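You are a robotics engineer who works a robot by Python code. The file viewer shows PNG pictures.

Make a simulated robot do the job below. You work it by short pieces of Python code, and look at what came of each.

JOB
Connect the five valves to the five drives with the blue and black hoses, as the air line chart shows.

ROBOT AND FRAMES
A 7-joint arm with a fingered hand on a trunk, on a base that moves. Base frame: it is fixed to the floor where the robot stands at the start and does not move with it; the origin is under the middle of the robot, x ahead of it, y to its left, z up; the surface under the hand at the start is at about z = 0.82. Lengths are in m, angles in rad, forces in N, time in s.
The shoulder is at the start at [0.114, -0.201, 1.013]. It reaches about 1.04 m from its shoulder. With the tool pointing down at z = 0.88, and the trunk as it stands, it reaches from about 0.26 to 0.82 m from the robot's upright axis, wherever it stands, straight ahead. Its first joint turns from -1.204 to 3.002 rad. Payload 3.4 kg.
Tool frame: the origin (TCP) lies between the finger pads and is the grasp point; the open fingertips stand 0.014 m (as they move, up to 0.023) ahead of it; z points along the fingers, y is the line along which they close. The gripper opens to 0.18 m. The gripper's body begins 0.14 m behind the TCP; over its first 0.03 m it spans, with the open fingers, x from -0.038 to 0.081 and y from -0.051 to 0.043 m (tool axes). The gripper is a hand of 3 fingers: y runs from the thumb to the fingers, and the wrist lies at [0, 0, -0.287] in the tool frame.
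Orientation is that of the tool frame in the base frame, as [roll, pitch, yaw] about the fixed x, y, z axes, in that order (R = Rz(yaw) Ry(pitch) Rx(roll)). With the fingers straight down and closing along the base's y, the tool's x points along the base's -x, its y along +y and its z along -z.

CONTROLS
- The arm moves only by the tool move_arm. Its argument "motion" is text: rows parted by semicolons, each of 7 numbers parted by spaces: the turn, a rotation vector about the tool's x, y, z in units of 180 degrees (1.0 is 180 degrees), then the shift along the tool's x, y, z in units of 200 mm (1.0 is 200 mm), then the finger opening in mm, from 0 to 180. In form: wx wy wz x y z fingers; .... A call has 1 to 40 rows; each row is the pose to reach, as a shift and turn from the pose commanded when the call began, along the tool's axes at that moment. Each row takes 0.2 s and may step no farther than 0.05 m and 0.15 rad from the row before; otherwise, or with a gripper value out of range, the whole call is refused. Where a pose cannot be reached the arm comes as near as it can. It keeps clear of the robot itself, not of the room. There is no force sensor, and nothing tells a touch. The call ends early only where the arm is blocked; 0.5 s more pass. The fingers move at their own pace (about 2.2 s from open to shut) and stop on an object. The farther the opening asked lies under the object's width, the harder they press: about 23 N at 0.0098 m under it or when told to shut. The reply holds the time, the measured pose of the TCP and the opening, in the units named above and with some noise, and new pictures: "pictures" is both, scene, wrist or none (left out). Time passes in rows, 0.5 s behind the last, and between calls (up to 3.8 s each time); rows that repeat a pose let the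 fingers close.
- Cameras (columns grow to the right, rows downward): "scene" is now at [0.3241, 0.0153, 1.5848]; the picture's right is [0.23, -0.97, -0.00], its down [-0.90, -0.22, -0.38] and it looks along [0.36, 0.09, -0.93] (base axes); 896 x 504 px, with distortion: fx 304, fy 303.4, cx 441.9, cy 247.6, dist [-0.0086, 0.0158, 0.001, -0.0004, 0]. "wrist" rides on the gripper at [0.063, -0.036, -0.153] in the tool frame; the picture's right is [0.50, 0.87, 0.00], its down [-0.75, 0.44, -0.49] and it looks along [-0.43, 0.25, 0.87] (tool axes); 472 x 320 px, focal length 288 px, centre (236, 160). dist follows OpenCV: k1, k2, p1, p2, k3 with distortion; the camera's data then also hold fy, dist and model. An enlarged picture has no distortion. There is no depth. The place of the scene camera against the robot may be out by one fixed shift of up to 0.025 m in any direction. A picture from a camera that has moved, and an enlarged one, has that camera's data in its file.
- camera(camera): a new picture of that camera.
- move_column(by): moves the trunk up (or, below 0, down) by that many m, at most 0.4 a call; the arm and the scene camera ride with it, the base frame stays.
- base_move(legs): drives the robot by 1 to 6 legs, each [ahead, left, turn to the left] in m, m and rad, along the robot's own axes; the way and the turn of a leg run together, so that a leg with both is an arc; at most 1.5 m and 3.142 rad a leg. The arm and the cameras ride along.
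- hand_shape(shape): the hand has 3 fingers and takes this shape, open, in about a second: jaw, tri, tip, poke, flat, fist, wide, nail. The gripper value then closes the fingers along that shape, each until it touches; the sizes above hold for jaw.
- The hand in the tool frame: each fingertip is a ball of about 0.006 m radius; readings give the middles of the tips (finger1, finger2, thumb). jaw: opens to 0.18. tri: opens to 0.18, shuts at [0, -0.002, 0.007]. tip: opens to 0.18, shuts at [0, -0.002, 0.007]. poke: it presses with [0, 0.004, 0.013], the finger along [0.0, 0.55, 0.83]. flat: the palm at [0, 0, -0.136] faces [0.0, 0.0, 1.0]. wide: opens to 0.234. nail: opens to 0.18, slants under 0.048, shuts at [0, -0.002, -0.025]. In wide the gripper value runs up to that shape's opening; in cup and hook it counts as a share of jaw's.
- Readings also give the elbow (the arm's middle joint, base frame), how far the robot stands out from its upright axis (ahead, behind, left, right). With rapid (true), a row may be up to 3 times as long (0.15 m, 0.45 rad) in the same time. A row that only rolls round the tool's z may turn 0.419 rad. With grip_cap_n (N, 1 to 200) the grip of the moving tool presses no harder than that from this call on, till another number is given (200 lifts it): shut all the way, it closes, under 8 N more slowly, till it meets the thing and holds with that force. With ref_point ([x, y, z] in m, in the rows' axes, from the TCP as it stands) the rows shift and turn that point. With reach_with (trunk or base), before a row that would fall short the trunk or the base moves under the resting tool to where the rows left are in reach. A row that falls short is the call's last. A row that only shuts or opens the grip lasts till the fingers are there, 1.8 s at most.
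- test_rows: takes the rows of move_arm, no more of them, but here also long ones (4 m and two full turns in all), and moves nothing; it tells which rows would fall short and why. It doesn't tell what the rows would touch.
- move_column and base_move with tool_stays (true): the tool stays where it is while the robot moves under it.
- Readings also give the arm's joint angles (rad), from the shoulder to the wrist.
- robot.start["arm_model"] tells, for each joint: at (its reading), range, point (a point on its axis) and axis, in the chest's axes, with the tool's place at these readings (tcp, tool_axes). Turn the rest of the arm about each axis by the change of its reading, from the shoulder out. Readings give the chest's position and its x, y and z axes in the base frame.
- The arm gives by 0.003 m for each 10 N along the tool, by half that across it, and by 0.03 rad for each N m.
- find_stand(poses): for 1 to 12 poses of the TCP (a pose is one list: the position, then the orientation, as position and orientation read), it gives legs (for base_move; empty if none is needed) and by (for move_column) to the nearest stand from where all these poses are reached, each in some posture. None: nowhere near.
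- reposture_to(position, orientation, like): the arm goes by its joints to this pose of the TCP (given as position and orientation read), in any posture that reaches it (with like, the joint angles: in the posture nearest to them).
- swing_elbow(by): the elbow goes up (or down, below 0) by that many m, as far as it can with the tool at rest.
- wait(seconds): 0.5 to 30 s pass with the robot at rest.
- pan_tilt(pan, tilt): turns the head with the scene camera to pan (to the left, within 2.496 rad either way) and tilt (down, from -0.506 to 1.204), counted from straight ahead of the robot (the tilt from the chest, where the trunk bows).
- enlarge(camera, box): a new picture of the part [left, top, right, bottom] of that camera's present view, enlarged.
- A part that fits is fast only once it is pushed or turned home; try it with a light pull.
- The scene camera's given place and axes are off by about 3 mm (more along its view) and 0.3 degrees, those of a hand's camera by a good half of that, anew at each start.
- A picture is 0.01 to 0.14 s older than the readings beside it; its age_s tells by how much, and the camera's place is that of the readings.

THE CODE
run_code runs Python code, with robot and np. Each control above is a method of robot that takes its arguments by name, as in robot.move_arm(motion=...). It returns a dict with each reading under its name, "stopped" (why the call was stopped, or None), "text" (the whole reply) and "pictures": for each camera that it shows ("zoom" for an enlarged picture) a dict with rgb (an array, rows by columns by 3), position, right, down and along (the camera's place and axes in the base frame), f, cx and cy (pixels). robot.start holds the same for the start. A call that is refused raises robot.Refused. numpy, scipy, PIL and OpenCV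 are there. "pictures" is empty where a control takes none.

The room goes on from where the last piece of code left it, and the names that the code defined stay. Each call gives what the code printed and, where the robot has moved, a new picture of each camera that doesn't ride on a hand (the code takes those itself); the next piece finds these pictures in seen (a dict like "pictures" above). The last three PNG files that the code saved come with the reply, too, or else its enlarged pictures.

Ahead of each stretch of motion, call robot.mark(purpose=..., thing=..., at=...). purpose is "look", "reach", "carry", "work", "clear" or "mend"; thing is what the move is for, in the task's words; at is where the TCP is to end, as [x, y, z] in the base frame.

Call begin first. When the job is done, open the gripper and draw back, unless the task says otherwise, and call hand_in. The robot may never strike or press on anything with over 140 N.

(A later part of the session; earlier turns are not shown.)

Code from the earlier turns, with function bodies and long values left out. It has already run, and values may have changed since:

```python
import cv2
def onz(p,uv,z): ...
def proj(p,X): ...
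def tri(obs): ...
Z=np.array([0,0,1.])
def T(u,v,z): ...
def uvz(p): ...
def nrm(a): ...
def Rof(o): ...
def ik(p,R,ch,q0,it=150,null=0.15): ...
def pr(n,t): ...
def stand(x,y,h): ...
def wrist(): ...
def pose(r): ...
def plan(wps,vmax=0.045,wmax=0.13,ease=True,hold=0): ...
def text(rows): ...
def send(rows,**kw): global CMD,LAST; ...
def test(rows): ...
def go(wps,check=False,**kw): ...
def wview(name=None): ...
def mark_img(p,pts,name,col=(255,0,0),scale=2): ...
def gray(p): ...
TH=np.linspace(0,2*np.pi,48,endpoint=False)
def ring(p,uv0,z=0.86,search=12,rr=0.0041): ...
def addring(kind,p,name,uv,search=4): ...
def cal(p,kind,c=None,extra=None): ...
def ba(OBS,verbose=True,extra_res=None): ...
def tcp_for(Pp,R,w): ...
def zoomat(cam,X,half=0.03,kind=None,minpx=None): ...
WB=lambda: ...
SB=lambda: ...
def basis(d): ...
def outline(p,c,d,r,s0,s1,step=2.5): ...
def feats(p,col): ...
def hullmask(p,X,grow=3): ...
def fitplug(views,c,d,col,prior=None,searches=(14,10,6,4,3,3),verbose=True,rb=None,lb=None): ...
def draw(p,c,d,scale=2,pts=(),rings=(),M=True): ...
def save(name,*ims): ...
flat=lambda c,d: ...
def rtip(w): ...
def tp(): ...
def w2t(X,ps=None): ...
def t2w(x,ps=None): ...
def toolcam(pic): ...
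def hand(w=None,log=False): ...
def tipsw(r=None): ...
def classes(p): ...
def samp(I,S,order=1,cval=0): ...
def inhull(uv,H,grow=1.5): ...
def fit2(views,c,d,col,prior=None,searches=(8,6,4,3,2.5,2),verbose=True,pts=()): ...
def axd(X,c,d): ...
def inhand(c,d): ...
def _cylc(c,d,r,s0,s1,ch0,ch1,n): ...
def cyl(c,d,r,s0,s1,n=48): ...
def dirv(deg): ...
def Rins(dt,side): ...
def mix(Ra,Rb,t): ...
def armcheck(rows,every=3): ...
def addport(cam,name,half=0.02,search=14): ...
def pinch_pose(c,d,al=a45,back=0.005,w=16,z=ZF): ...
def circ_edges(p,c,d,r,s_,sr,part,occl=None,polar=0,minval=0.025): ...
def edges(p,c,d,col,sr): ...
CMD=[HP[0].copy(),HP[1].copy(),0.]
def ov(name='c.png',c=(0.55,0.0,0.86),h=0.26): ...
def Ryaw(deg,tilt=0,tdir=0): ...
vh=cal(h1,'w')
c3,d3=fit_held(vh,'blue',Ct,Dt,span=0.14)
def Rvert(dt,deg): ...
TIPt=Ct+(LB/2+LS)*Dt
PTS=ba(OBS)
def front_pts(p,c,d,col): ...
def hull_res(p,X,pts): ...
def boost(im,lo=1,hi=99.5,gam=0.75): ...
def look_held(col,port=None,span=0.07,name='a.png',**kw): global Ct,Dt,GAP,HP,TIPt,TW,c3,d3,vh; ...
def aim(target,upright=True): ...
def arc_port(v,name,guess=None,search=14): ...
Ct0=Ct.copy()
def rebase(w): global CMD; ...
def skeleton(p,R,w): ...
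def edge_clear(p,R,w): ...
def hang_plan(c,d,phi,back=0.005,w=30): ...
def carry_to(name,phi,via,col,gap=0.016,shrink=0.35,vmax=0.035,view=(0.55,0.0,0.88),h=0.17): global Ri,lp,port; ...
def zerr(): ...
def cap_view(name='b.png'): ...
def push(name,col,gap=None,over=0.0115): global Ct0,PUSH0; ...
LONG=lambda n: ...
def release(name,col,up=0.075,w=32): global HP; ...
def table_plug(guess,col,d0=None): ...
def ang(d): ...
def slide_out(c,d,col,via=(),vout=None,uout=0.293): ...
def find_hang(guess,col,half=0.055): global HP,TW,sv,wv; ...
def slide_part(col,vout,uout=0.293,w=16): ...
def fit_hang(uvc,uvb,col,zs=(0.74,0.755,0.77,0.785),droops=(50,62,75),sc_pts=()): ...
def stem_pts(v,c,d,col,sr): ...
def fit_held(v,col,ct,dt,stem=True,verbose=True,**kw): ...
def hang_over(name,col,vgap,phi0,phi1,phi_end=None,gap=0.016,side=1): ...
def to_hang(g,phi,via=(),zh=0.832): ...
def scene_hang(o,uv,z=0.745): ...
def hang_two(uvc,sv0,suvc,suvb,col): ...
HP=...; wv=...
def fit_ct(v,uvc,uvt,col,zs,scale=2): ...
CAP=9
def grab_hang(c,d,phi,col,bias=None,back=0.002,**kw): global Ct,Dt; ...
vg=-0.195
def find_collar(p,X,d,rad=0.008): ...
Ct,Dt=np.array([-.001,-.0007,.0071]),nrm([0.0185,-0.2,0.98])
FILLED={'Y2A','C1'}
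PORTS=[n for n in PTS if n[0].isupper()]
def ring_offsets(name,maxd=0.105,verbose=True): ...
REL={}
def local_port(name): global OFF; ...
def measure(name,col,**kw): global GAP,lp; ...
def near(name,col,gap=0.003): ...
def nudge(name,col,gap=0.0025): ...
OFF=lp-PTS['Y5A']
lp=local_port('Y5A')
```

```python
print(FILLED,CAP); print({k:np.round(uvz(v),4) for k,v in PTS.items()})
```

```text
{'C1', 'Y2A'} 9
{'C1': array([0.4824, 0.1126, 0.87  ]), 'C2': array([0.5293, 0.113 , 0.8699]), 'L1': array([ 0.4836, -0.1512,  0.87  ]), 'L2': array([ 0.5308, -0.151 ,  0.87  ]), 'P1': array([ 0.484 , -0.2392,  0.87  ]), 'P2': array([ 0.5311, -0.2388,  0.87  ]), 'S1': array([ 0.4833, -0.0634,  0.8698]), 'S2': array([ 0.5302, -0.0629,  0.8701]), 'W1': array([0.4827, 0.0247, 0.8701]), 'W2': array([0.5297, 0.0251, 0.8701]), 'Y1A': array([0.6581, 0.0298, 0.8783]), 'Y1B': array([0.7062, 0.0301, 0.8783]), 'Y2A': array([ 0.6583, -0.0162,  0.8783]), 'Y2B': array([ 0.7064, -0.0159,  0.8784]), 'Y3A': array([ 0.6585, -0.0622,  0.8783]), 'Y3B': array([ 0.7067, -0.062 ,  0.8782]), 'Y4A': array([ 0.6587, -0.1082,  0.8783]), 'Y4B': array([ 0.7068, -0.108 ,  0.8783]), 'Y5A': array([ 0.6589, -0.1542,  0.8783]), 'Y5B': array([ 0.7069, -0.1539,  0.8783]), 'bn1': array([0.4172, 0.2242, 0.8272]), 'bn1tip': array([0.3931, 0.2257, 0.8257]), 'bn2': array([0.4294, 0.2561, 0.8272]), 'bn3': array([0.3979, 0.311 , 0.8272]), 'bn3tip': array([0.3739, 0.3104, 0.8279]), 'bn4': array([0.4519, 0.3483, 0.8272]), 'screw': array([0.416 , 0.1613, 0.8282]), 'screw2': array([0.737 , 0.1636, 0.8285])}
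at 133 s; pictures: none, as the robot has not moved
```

```python
def push(name,col,gap=None,over=0.0115,cap=23):
    global Ct0,PUSH0
    gap=GAP[2] if gap is None else gap;lat=-GAP*[1,1,0]*0.7;R=CMD[1];p0=CMD[0]+lat-gap*Z;Ct0=Ct.copy();e0=zerr();PUSH0=p0.copy()
    robot.mark(purpose='work',thing='%s hose into %s'%(col,LONG(name)),at=[float(x) for x in p0-0.013*Z])
    send([(p0+h*Z,R,0) for h in (0.0,-0.004,-0.008)]);e=zerr()-min(max(e0,0.0005),0.002);print('  blocked by mm',round(e*1e3,1))
    if e>0.0038: look_held(col,lp);print('NOT ENTERED');return False
    send([(p0-h*Z,R,0) for h in (0.010,0.015,0.020,0.013+over)],grip_cap_n=cap);e=zerr()-min(max(e0,0.0005),0.002)
    look_held(col,lp);print('  push mm',round(e*1e3,1),'hand travel past entry',round((0.013+over-e)*1e3,1),'shift in hand',np.round((Ct-Ct0)*1e3,1));cap_view();push.e=e;return True
nudge('Y5A','blue')
```

```text
t 133.9 uvz [ 0.6619 -0.1554  0.911 ] err mm [2.2 0.6 1.3] rot [ 0.007 -0.002  0.002] w 0.0088 q [1.312, 0.524, -1.66, 0.998, 1.613, -1.419, -2.587] tips [[0.0069, 0.0041, 0.0071], [-0.0091, 0.0057, 0.0066], [0.0003, -0.0101, 0.006]]
  front 17 stem 17 score 122 tip before stem [ 0.8 -3.6 30.3]
  tool c [-0.3 -0.3  5.7] d [ 0.0396 -0.1369  0.9898] theta 8.2 tip [ 0.7 -3.7 30.5] dist to fingers [ 8.5 10.7  9.7] axial [ 1.  -0.3  1.6]
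  rings {'Y4A': [1.24, -2.57], 'Y5B': [0.8, -2.19], 'Y3A': [1.27, -2.99], 'Y3B': [0.54, -2.8]}
  arc Y5A [0.1  0.35 0.  ] q 27
  gap uvz mm [-0.93  0.08  2.09] tilt [-0.058 -0.018]
at 134 s; pictures: scene, a.png
```

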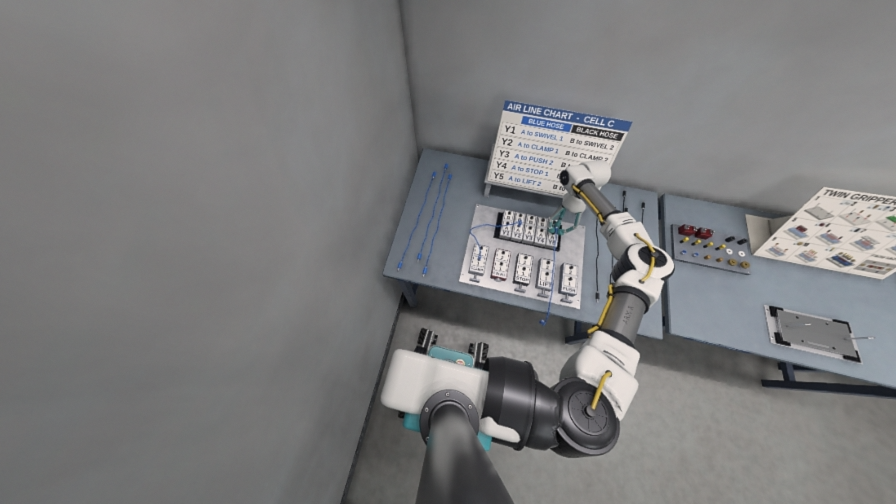

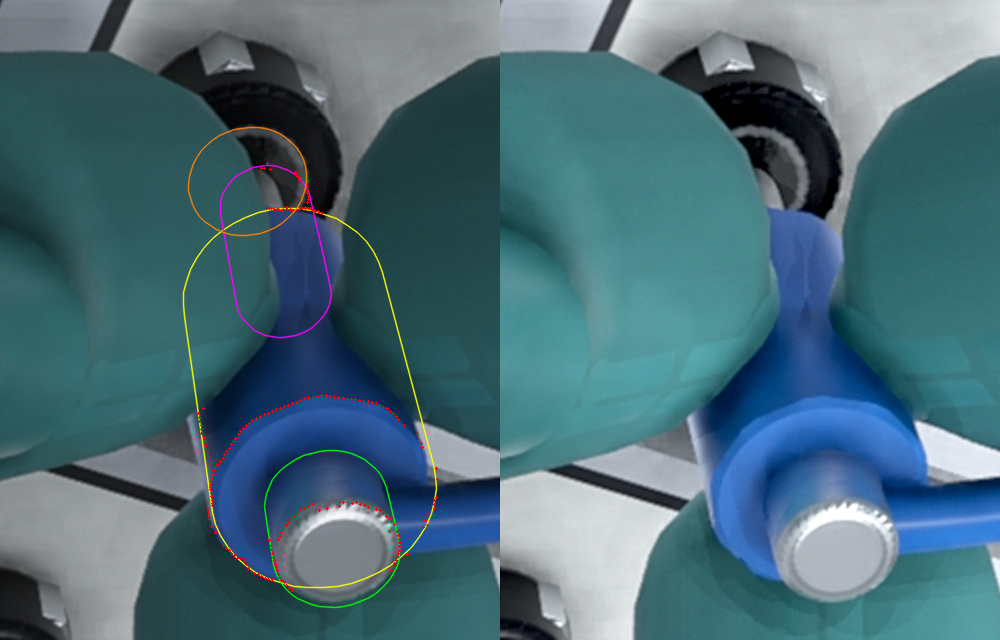

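```python
z=cal(zoomat('wrist',lp,0.006),'w');print(z['rgb'].shape,proj(z,lp))
c=proj(z,lp);im=boost(z['rgb'],gam=0.6);x0,y0=int(c[0]-70),int(c[1]-60)
vb=dict(z);vb['rgb']=im
A=draw(vb,None,None,scale=5)[y0*5:(y0+140)*5,x0*5:(x0+140)*5];B=draw(vb,c3,d3,scale=5,rings=[lp],M=False)[y0*5:(y0+140)*5,x0*5:(x0+140)*5]
save('a.png',A,B);print(x0,y0)
```

```text
(320, 472, 3) [236.012  160.1634]
166 100
at 134 s; pictures: a.png
```

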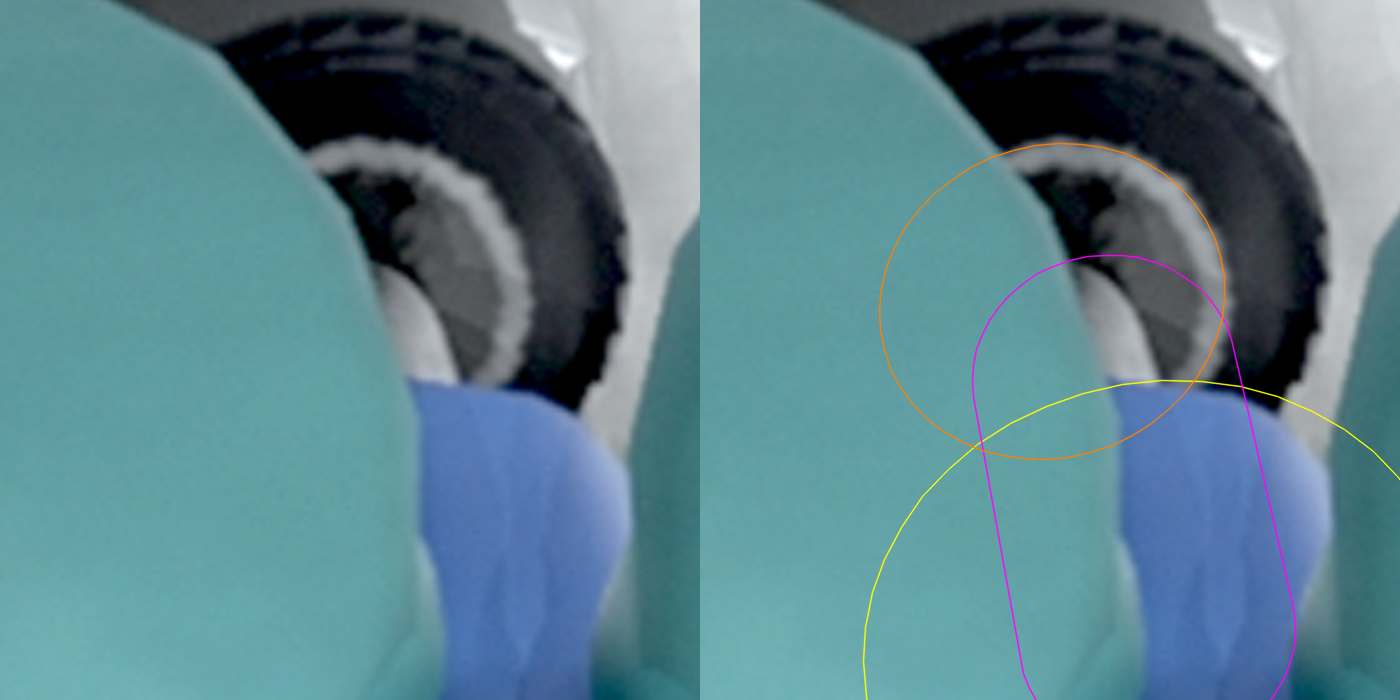

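```python
X=onz(z,(166+327/5-0.4,100+383/5-0.4),lp[2]+0.002);tu=proj(vh,X);print(tu)
measure('Y5A','blue',tipuv=tu)
```

```text
[229.1394 104.2304]
  front 20 stem 0 score 113 tip before stem [-0.3 -5.  30.5]
  tool c [-0.7 -0.8  5.9] d [ 0.0165 -0.1685  0.9856] theta 9.7 tip [-0.3 -5.  30.5] dist to fingers [ 9.1 10.6  9.2] axial [ 0.5 -0.5  1.7]
  rings {'Y4A': [1.22, -2.82], 'Y5B': [0.83, -2.19], 'Y3A': [1.22, -3.03], 'Y3B': [0.47, -3.21]}
  arc Y5A [0.05 0.53 0.  ] q 27
  gap uvz mm [0.46 0.96 1.83] tilt [-0.025  0.003]
at 134 s; pictures: a.png
```

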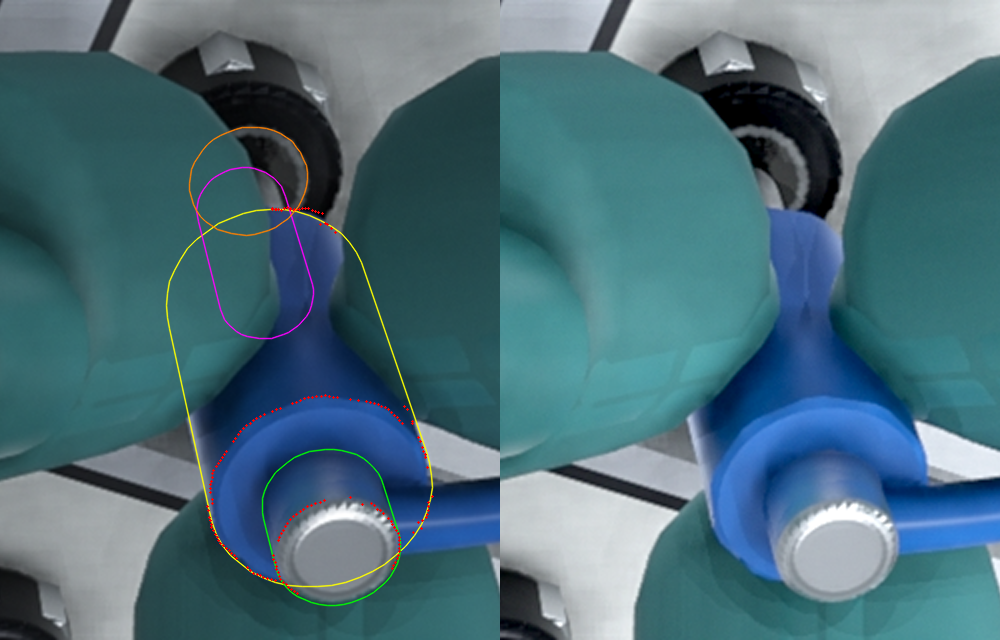

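```python
GAP=T(0.0009,0.0012,0.0018)
ok=push('Y5A','blue')
```

```text
t 135.0 uvz [ 0.6605 -0.1556  0.9039] err mm [1.4 1.2 4. ] rot [ 0.008 -0.003  0.004] w 0.0095 q [1.299, 0.517, -1.658, 0.984, 1.607, -1.408, -2.594] tips [[0.0069, 0.0041, 0.0071], [-0.0091, 0.0057, 0.0066], [0.0003, -0.0101, 0.006]]
  blocked by mm 3.1
t 136.0 uvz [ 0.6608 -0.1575  0.8953] err mm [ 1.9 -0.7 11.9] rot [ 0.008 -0.004  0.004] w 0.0107 q [1.283, 0.496, -1.653, 0.937, 1.602, -1.4, -2.618] tips [[0.0064, 0.0036, 0.0055], [-0.0095, 0.007, 0.0067], [-0.0006, -0.0075, 0.0041]]
  front 7 stem 12 score 117 tip before stem [-0.  -4.5 28.9]
  tool c [-0.9  1.2  4.4] d [ 0.0477 -0.1894  0.9807] theta 11.3 tip [ 0.3 -3.5 28.9] dist to fingers [ 7.7 10.6  8.6] axial [1.  0.8 1.4]
  tip-port uvz mm [ -1.7   0.3 -12.7] tilt [-0.003 -0.031] hand-cmd [ 1.3 -0.  11.2]
  push mm 10.3 hand travel past entry 14.2 shift in hand [-0.2  2.  -1.5]
at 136 s; pictures: scene, a.png, b.png
```

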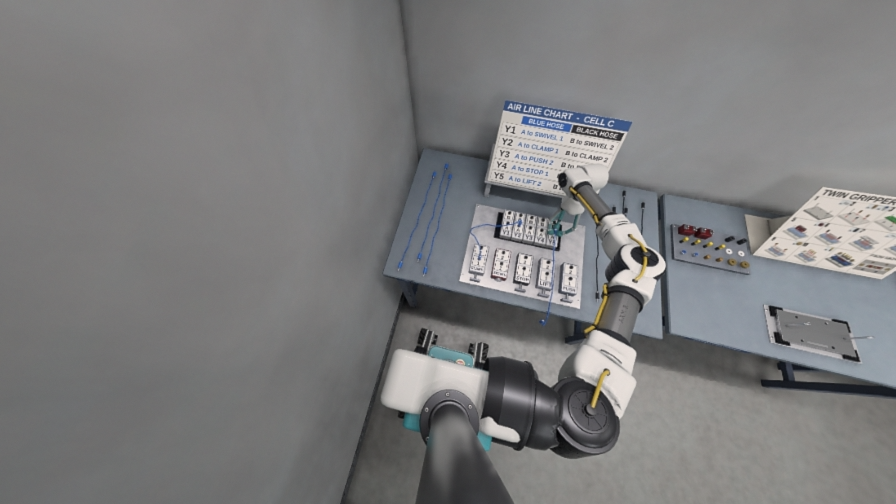

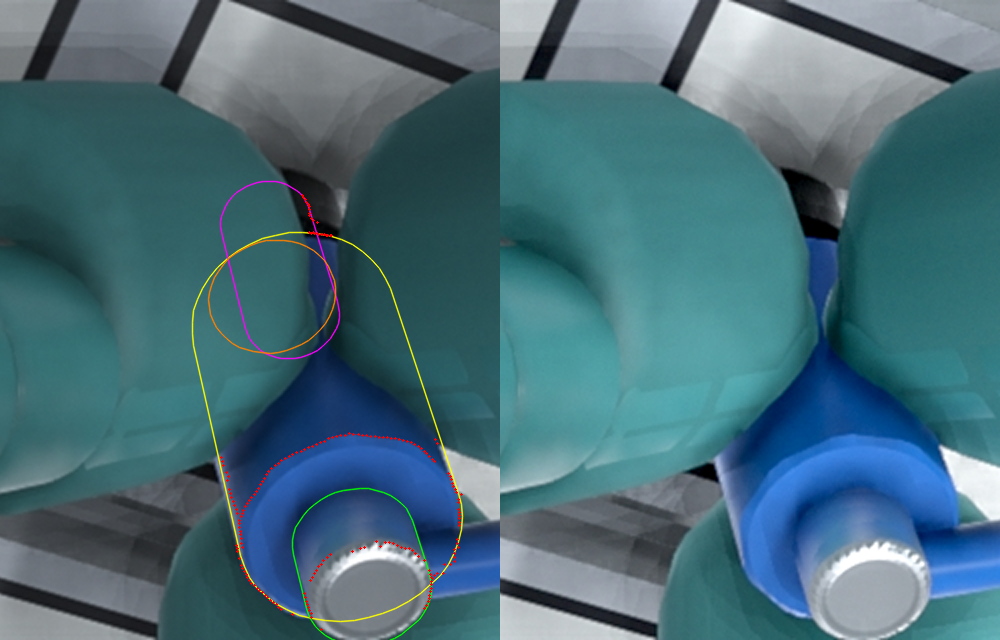

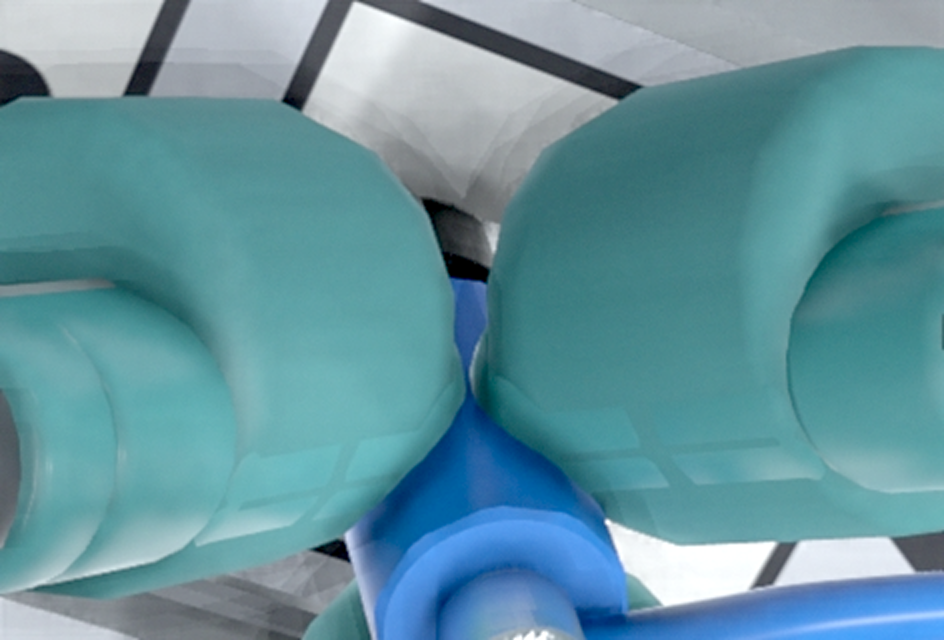

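```python
release('Y5A','blue');FILLED.add('Y5A');o=ov('c.png',(0.45,-0.13,0.84),0.2)
```

```text
t 138.3 uvz [ 0.6584 -0.1555  0.9607] err mm [-0.7  1.   2.3] rot [ 0.008 -0.001  0.004] w 0.0312 q [1.381, 0.585, -1.648, 1.117, 1.628, -1.484, -2.529] tips [[0.0185, 0.0111, 0.0069], [-0.0191, 0.0109, 0.0067], [-0.0008, -0.0226, 0.0067]]
at 138 s; pictures: scene, a.png, c.png
```

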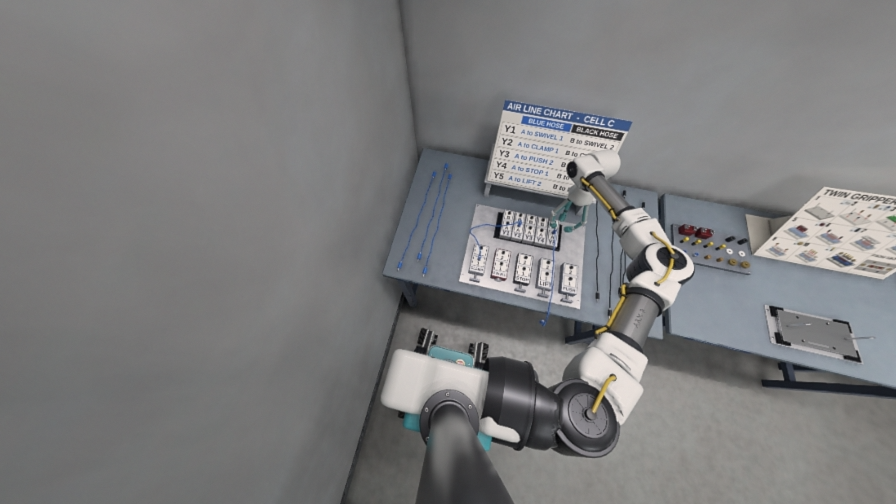

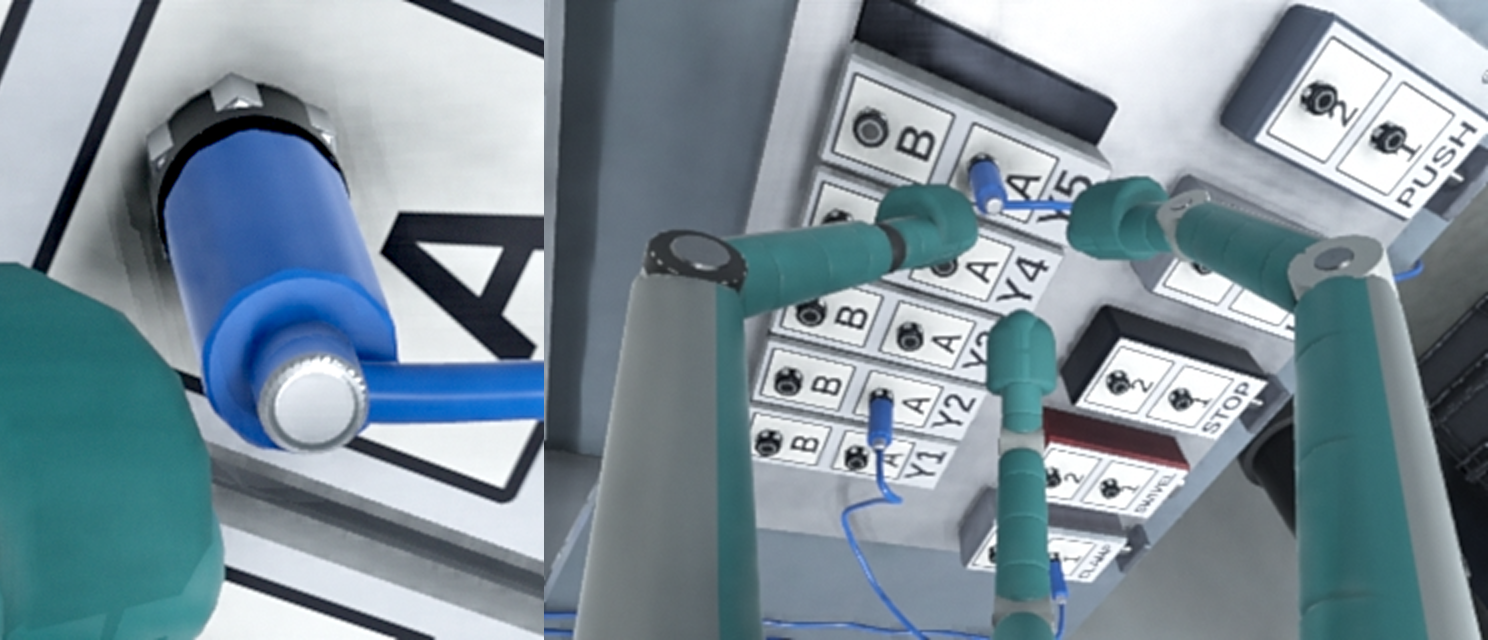

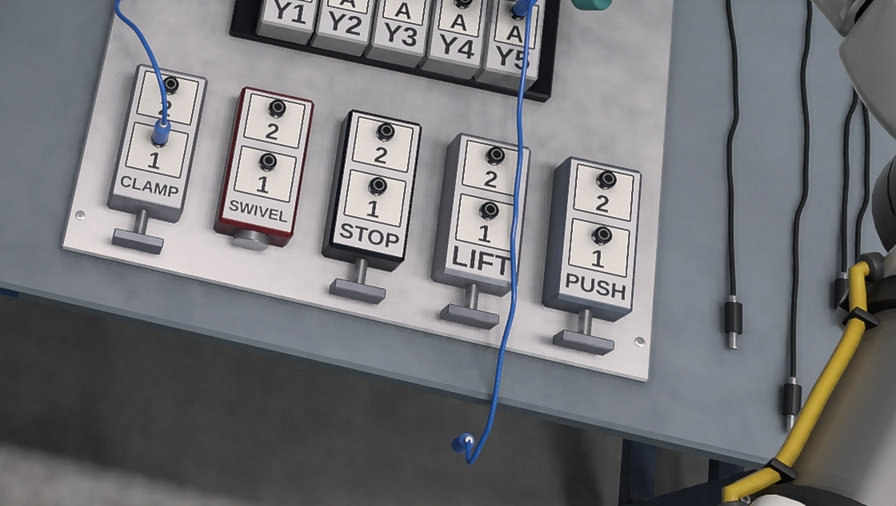

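```python
g2,sv0=scene_hang(o,(463,442),z=0.76)
save('a.png',draw(sv0,None,None,scale=1));print(sv0['rgb'].shape,uvz(sv0['position']),sv0['f'])
```

```text
guess [ 0.3229 -0.1808  0.76  ]
(506, 896, 3) [0.0524 0.1486 1.9787] 3483.4
at 138 s; pictures: a.png
```

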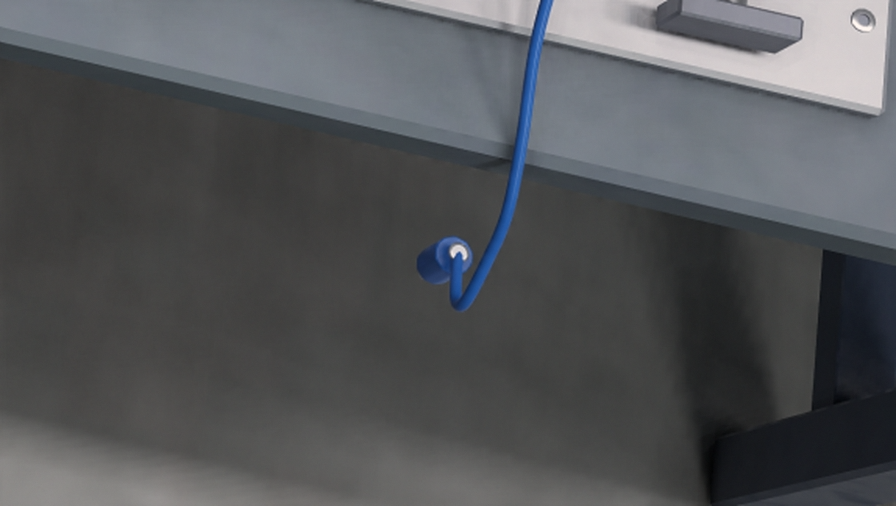

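```python
g2=onz(sv0,(445,259),0.742);print(uvz(g2))
robot.mark(purpose='reach',thing='blue hose (free end, for LIFT 2)',at=[float(x) for x in g2])
to_hang(g2,120,via=[(T(0.50,-0.17,0.955),Ryaw(148,5),36)],zh=0.84)
find_hang(g2,'blue')
```

```text
[ 0.3268 -0.186   0.742 ]
12 rows: every row is in reach
fingertips at the last pose, as now bent (base frame): [[0.301, -0.15, 0.835], [0.331, -0.127, 0.833], [0.335, -0.165, 0.833]]
t 141.3 uvz [ 0.3026 -0.1826  0.84  ] err mm [0.2 3.4 0. ] rot [ 0.006 -0.001 -0.003] w 0.0364 q [0.981, 1.288, -1.902, 2.285, 0.845, -1.089, -0.883] tips [[0.0211, 0.0125, 0.0071], [-0.0224, 0.0128, 0.0066], [0.0, -0.0253, 0.0065]]
at 141 s; pictures: scene, a.png
```

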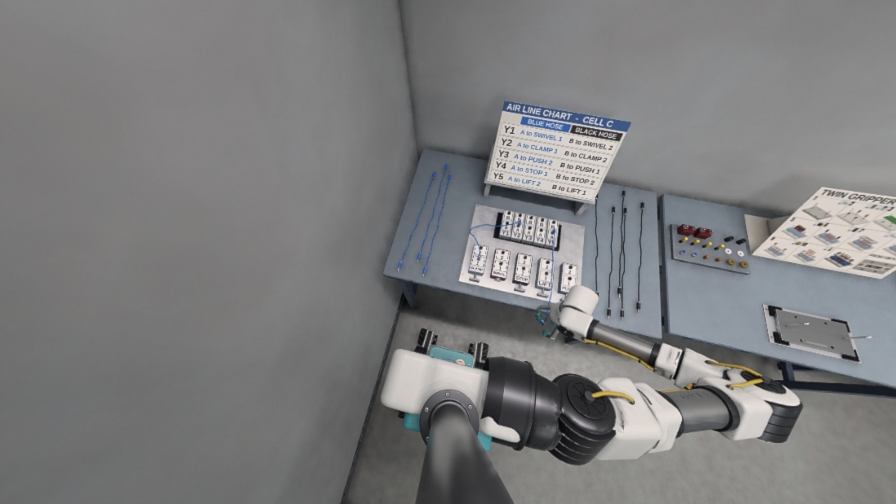

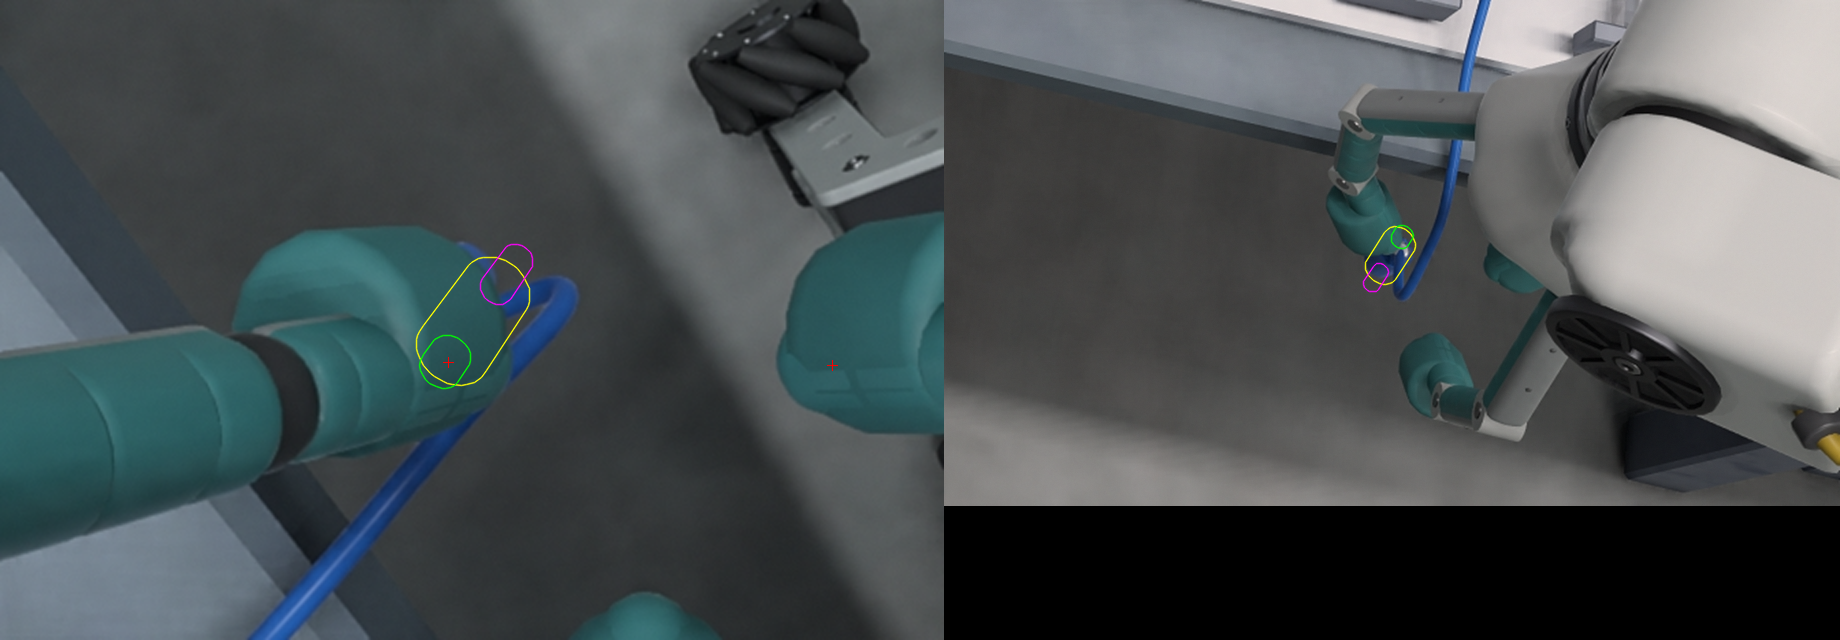

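```python
sc=np.array([(516,180),(508,215),(497,245),(483,277),(470,298),(462,305),(457,297),(457,275),(458,255)],float)
from scipy.interpolate import interp1d
scd=interp1d(np.arange(len(sc)),sc,axis=0)(np.linspace(0,len(sc)-1,160))
for uv in [(330,560),(400,480),(520,360),(555,315),(565,293),(545,290),(515,302)]:
    r=[tri([(wv,np.array(uv)/2),(sv0,s)]) for s in scd];e=np.array([x[1][0] for x in r])
    loc=[i for i in range(len(e)) if (i==0 or e[i]<e[i-1]) and (i==len(e)-1 or e[i]<=e[i+1])]
    print(uv,[(np.round(scd[i]).tolist(),np.round(uvz(r[i][0]),3).tolist(),round(e[i]*1e3,1)) for i in loc])
print(tri([(wv,np.array((470,255))/2),(sv0,(433,266))]))
im=cv2.resize(boost(wv['rgb']),None,fx=2,fy=2,interpolation=cv2.INTER_CUBIC)
for zz in (0.72,0.73,0.74,0.75,0.76,0.77,0.78):
    q=proj(wv,onz(sv0,(458,253),zz))*2;cv2.circle(im,tuple(int(x) for x in q),3,(255,255,0),-1);cv2.putText(im,str(zz),(int(q[0])+5,int(q[1])),0,0.35,(255,255,0))
save('a.png',im)
```

```text
(330, 560) [([516.0, 180.0], [0.344, -0.186, 0.816], np.float64(2.3)), ([458.0, 255.0], [0.333, -0.179, 0.802], np.float64(17.6))]
(400, 480) [([510.0, 206.0], [0.335, -0.188, 0.805], np.float64(0.1)), ([458.0, 255.0], [0.331, -0.181, 0.784], np.float64(10.7))]
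(520, 360) [([485.0, 273.0], [0.316, -0.188, 0.785], np.float64(0.1)), ([457.0, 267.0], [0.319, -0.183, 0.769], np.float64(0.1))]
(555, 315) [([472.0, 295.0], [0.31, -0.188, 0.773], np.float64(0.0)), ([457.0, 294.0], [0.311, -0.185, 0.764], np.float64(0.1))]
(565, 293) [([463.0, 305.0], [0.308, -0.188, 0.764], np.float64(0.0)), ([462.0, 304.0], [0.308, -0.187, 0.764], np.float64(0.0))]
(545, 290) [([469.0, 299.0], [0.311, -0.19, 0.764], np.float64(0.0)), ([457.0, 298.0], [0.312, -0.188, 0.757], np.float64(0.0))]
(515, 302) [([478.0, 286.0], [0.315, -0.191, 0.767], np.float64(0.1)), ([457.0, 283.0], [0.317, -0.188, 0.754], np.float64(0.1))]
(array([ 0.3481, -0.1491,  0.7144]), [0.0016811559899697864, 0.001681155989969891])
at 141 s; pictures: a.png
```

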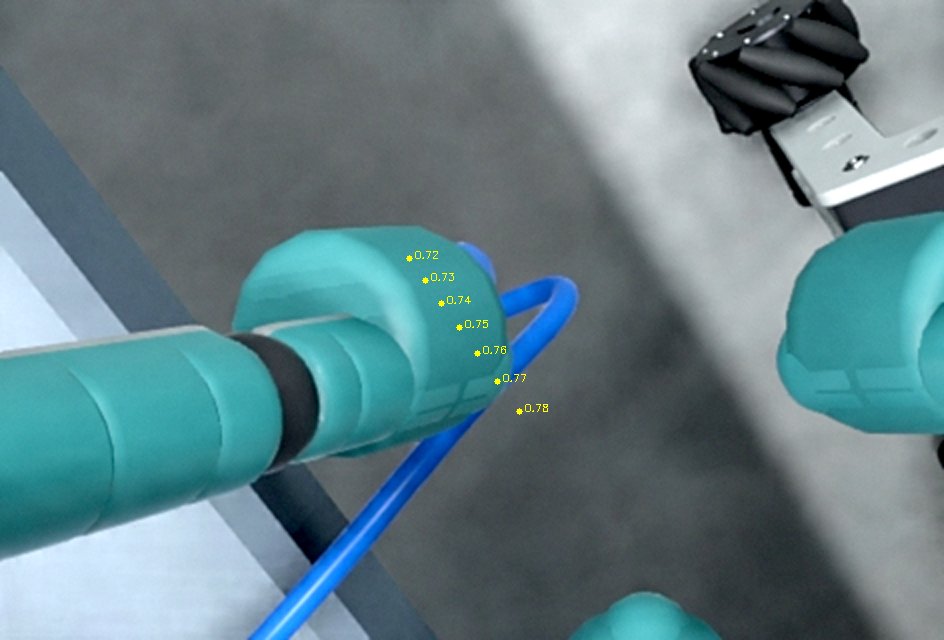

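```python
g2=T(0.327,-0.1875,0.730)
p,R=hang_plan(g2,-Z,120,back=0.002);ph=p-0.046*R[:,2]
rows=plan([(ph,R,44)],vmax=0.03);print([round(edge_clear(x[0],x[1],x[2])*1e3) for x in rows],uvz(ph))
if 'every row' in test(rows) and min(edge_clear(*x) for x in rows)>0.001:
    send(rows);find_hang(g2,'blue',half=0.04)
```

```text
droop 90 tilt -24.0 theta 24
[20, 15, 12, 11, 13, 13] [ 0.3054 -0.1875  0.7804]
6 rows: every row is in reach
fingertips at the last pose, as now bent (base frame): [[0.307, -0.15, 0.765], [0.338, -0.124, 0.78], [0.343, -0.168, 0.78]]
t 143.3 uvz [ 0.3062 -0.1852  0.7809] err mm [0.5 2.4 0.5] rot [ 0.002 -0.001 -0.003] w 0.0419 q [0.567, 1.288, -1.937, 2.108, -0.279, -0.846, -0.234] tips [[0.0234, 0.0138, 0.0072], [-0.0241, 0.0145, 0.0063], [-0.0002, -0.0285, 0.008]]
at 143 s; pictures: scene, a.png
```

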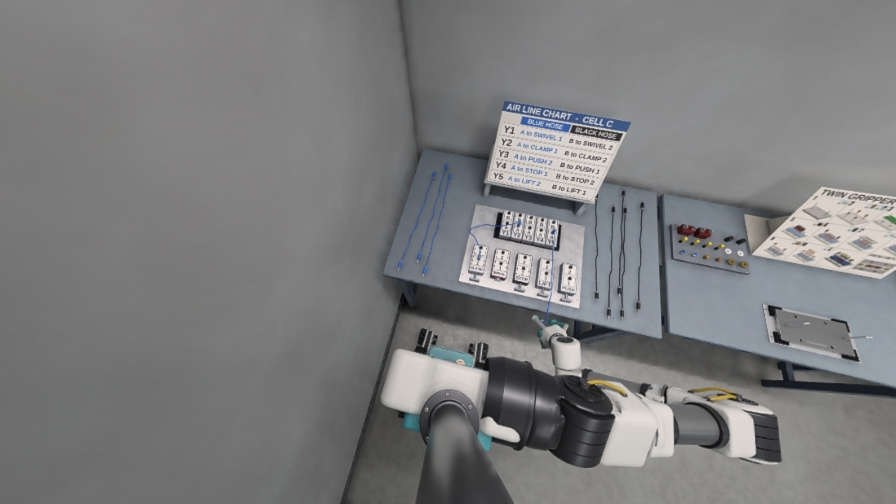

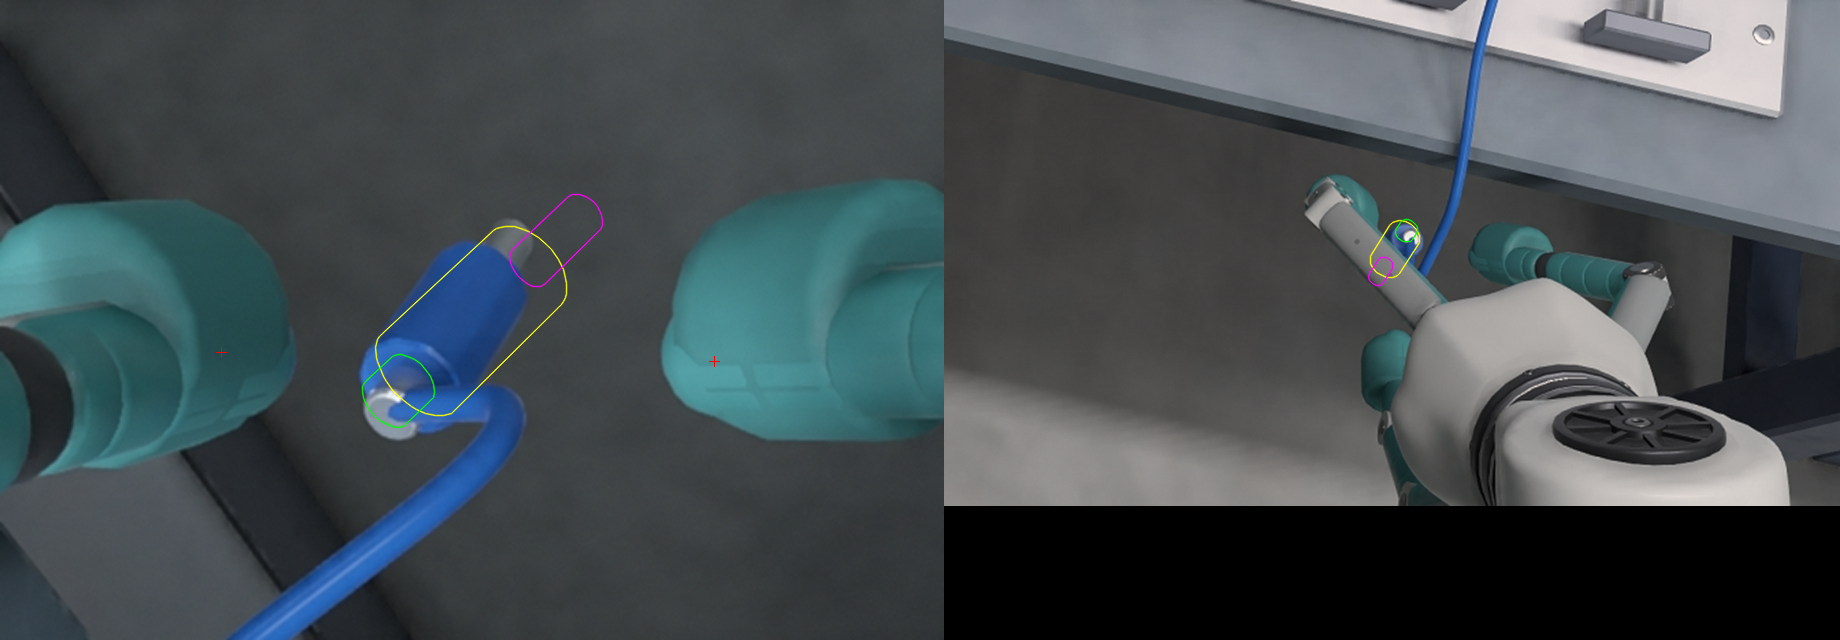

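```python
cc,dd=hang_two((392,413),sv0,(458,253),(446,259),'blue')
cc2,dd2=fit_ct(wv,(392,413),(509,236),'blue',(0.722,0.728,0.734,0.74))
for tau in (-16,-20,-24,-28):
    R=Ryaw(120,tau);p=cc-0.002*dd-R@np.array([0,0,.007]);print(tau,[round(edge_clear(p,R,w)*1e3,1) for w in (36,30,24,12)])
```

```text
collar [ 0.3282 -0.1879  0.7519] [0.0006 0.0006]
rough [ 0.3287 -0.1885  0.7339] [ 0.0252 -0.0358 -0.999 ]
fit {'body': 218, 'collar': 40, 'stem': 44} score 243.4 c [ 0.3281 -0.1887  0.735 ] d [-0.0158 -0.0176 -0.9997]
157 [ 0.328  -0.1889  0.7352] [-0.0138 -0.0152 -0.9998]
152 [ 0.3278 -0.189   0.7356] [-0.0124 -0.0142 -0.9998]
151 [ 0.3293 -0.1883  0.7332] [-0.0204 -0.0171 -0.9996]
-16 [np.float64(-7.0), np.float64(-5.8), np.float64(-4.6), np.float64(-2.3)]
-20 [np.float64(-4.1), np.float64(-2.8), np.float64(-1.5), np.float64(1.1)]
-24 [np.float64(-1.2), np.float64(0.0), np.float64(1.3), np.float64(3.9)]
-28 [np.float64(1.9), np.float64(3.2), np.float64(4.4), np.float64(6.9)]
at 143 s; pictures: a.png
```

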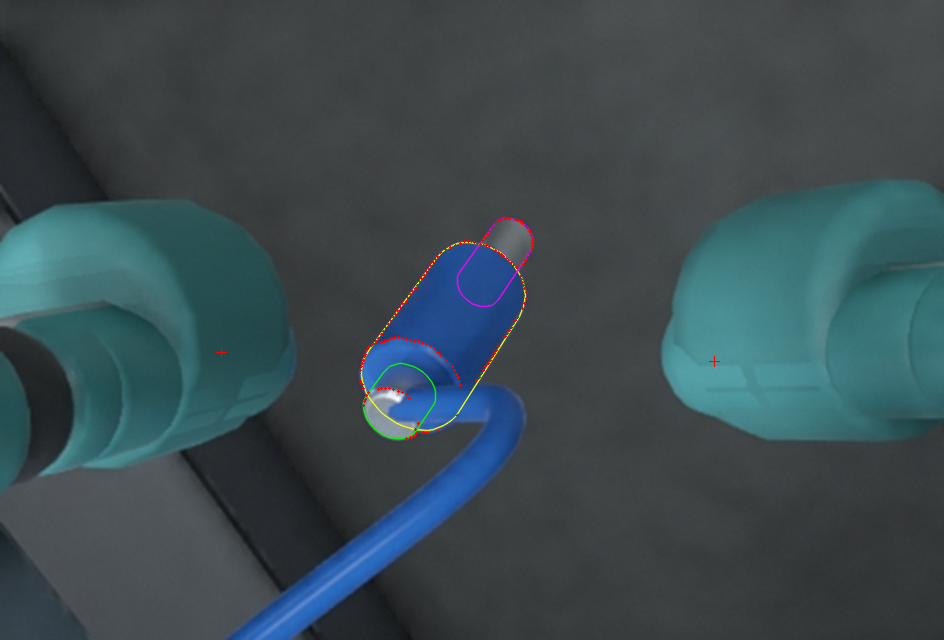

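```python
def hang_plan(c,d,phi,back=0.005,w=28):
    droop=np.degrees(np.arcsin(-d[2]));P=c-back*d
    for tau in np.arange(min(90-droop,25),-29,-1.):
        R=Ryaw(phi,tau);p=P-R@np.array([0,0,.007])
        if edge_clear(p,R,w)>0.0025: break
    print('droop',round(droop),'tilt',tau,'theta',round(np.degrees(np.arccos(R[:,2]@d))));return p,R
r=grab_hang(cc,dd,120,'blue')
```

```text
droop 89 tilt -26.646238250084167 theta 28
clear [13, 9, 5, 2]
7 rows: every row is in reach
fingertips at the last pose, as now bent (base frame): [[0.325, -0.15, 0.724], [0.359, -0.122, 0.744], [0.365, -0.17, 0.743]]
t 146.1 uvz [ 0.3259 -0.1881  0.7437] err mm [1.1 2.  0.6] rot [ 0.004 -0.001 -0.004] w 0.0099 q [0.571, 1.208, -1.96, 1.96, -0.365, -0.799, -0.122] tips [[0.0088, 0.0066, 0.0057], [-0.0079, 0.0056, 0.0069], [0.0001, -0.0091, 0.0073]]
  front 24 stem 25 score 144 tip before stem [ 7.7  1.8 34.3]
  tool c [1.5 0.7 9.8] d [0.2521 0.0535 0.9662] theta 14.9 tip [ 7.8  2.  34. ] dist to fingers [10.1  9.8  9.6] axial [-1.8 -4.9 -3.3]
at 146 s; pictures: scene, a.png
```

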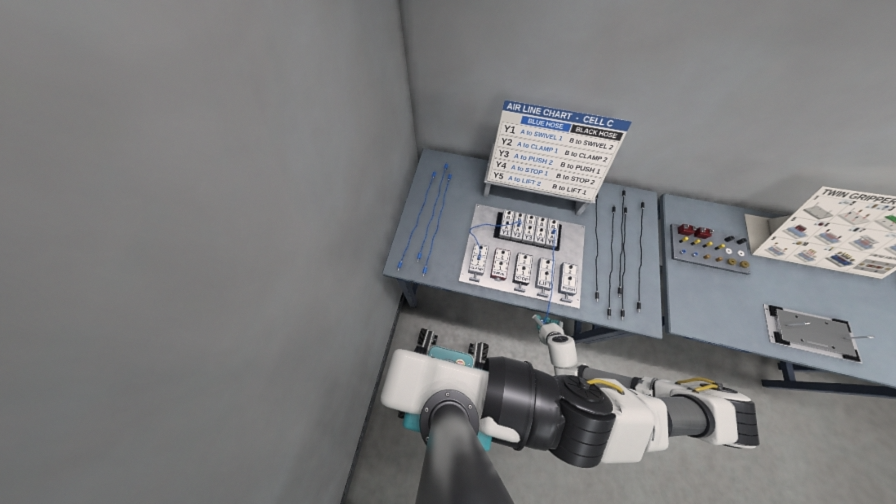

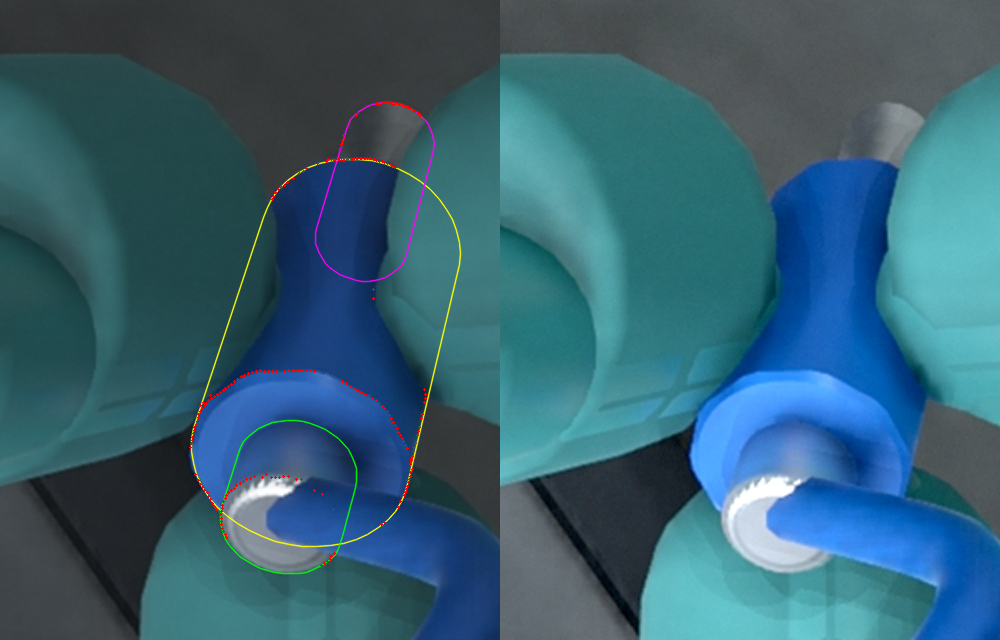

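```python
robot.mark(purpose='carry',thing='blue hose to LIFT 2',at=[float(x) for x in PTS['L2']+0.03*Z])
via=[(T(0.306,-0.189,0.79),Ryaw(120,-19)),(T(0.308,-0.192,0.85),Ryaw(118,-3)),(T(0.36,-0.205,0.97),Ryaw(112,7)),(T(0.48,-0.255,1.09),Ryaw(100,4)),(T(0.595,-0.325,1.045),Ryaw(88,0)),(T(0.59,-0.27,0.965),None)]
r=carry_to('L2',75,via,'blue',shrink=0.8,view=(0.56,-0.16,0.86),h=0.15)
```

```text
26 rows: every row is in reach
fingertips at the last pose, as now bent (base frame): [[0.539, -0.075, 0.914], [0.555, -0.078, 0.917], [0.545, -0.091, 0.916]]
t 151.9 uvz [ 0.5331 -0.1457  0.9224] err mm [2.  2.3 1.2] rot [ 0.003 -0.001 -0.004] w 0.0103 q [1.178, 1.007, -1.717, 2.051, 0.922, -1.271, -0.11] tips [[0.0072, 0.0061, 0.0055], [-0.0077, 0.005, 0.0065], [-0.0008, -0.0102, 0.0076]]
  front 34 stem 29 score 124 tip before stem [ 4.7  1.2 35.4]
  tool c [ 0.7 -0.1 10.9] d [0.1633 0.0584 0.9848] theta 10.0 tip [ 4.8  1.4 35.5] dist to fingers [9.7 9.3 9.9] axial [-3.9 -5.4 -4.1]
  tip-port uvz mm [ 4.3  4.4 17.6] tilt [0.044 0.005] hand-cmd [1.8 2.  2.3]
  rings {'L2': [0.98, -0.38], 'L1': [1.19, -0.27], 'P2': [0.83, -0.41]}
at 152 s; pictures: scene, a.png, b.png
```

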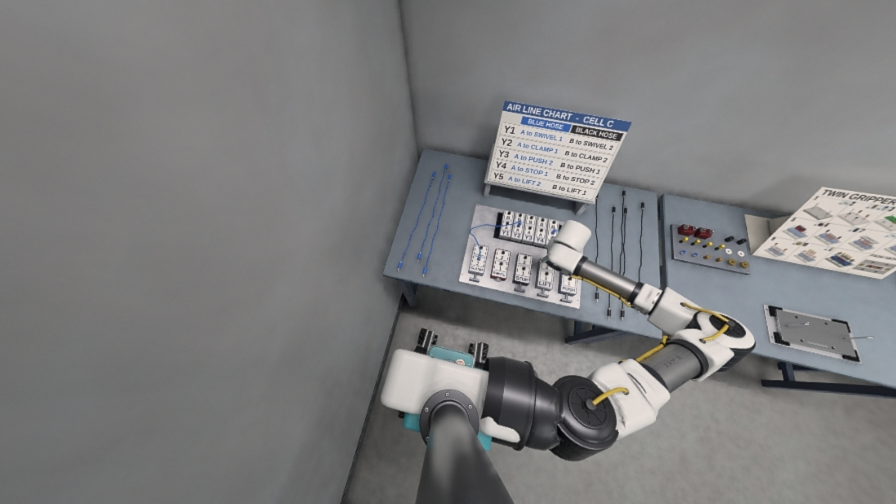

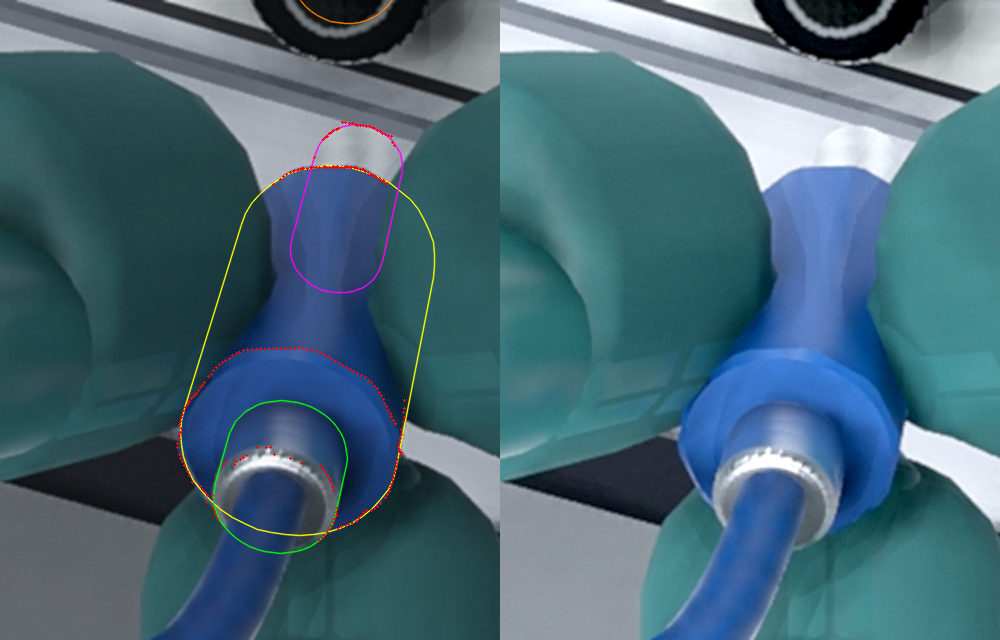

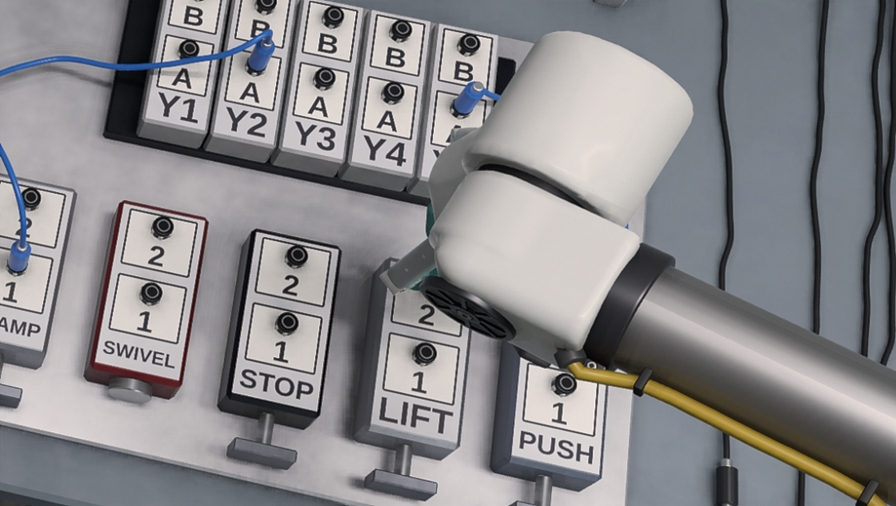

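```python
near('L2','blue')
```

```text
t 153.2 uvz [ 0.5291 -0.1504  0.9074] err mm [-0.2  1.9  0.8] rot [ 0.002 -0.007 -0.003] w 0.01 q [1.169, 0.99, -1.721, 2.004, 0.955, -1.265, -0.145] tips [[0.0072, 0.0061, 0.0055], [-0.0077, 0.005, 0.0065], [-0.0008, -0.0102, 0.0076]]
  front 36 stem 40 score 121 tip before stem [ 4.4  0.8 35.9]
  tool c [ 0.6 -0.3 11.1] d [0.1554 0.0511 0.9865] theta 9.4 tip [ 4.5  1.  35.7] dist to fingers [9.9 9.4 9.8] axial [-4.1 -5.5 -4.2]
  rings {'L1': [1.29, -1.69], 'P2': [0.84, -1.52], 'S1': [1.06, -1.71]}
  arc L2 [-0.33  0.03  0.  ] q 47
  gap uvz mm [ 0.95 -0.79  1.61] tilt [ 0.013 -0.01 ]
at 153 s; pictures: scene, a.png
```

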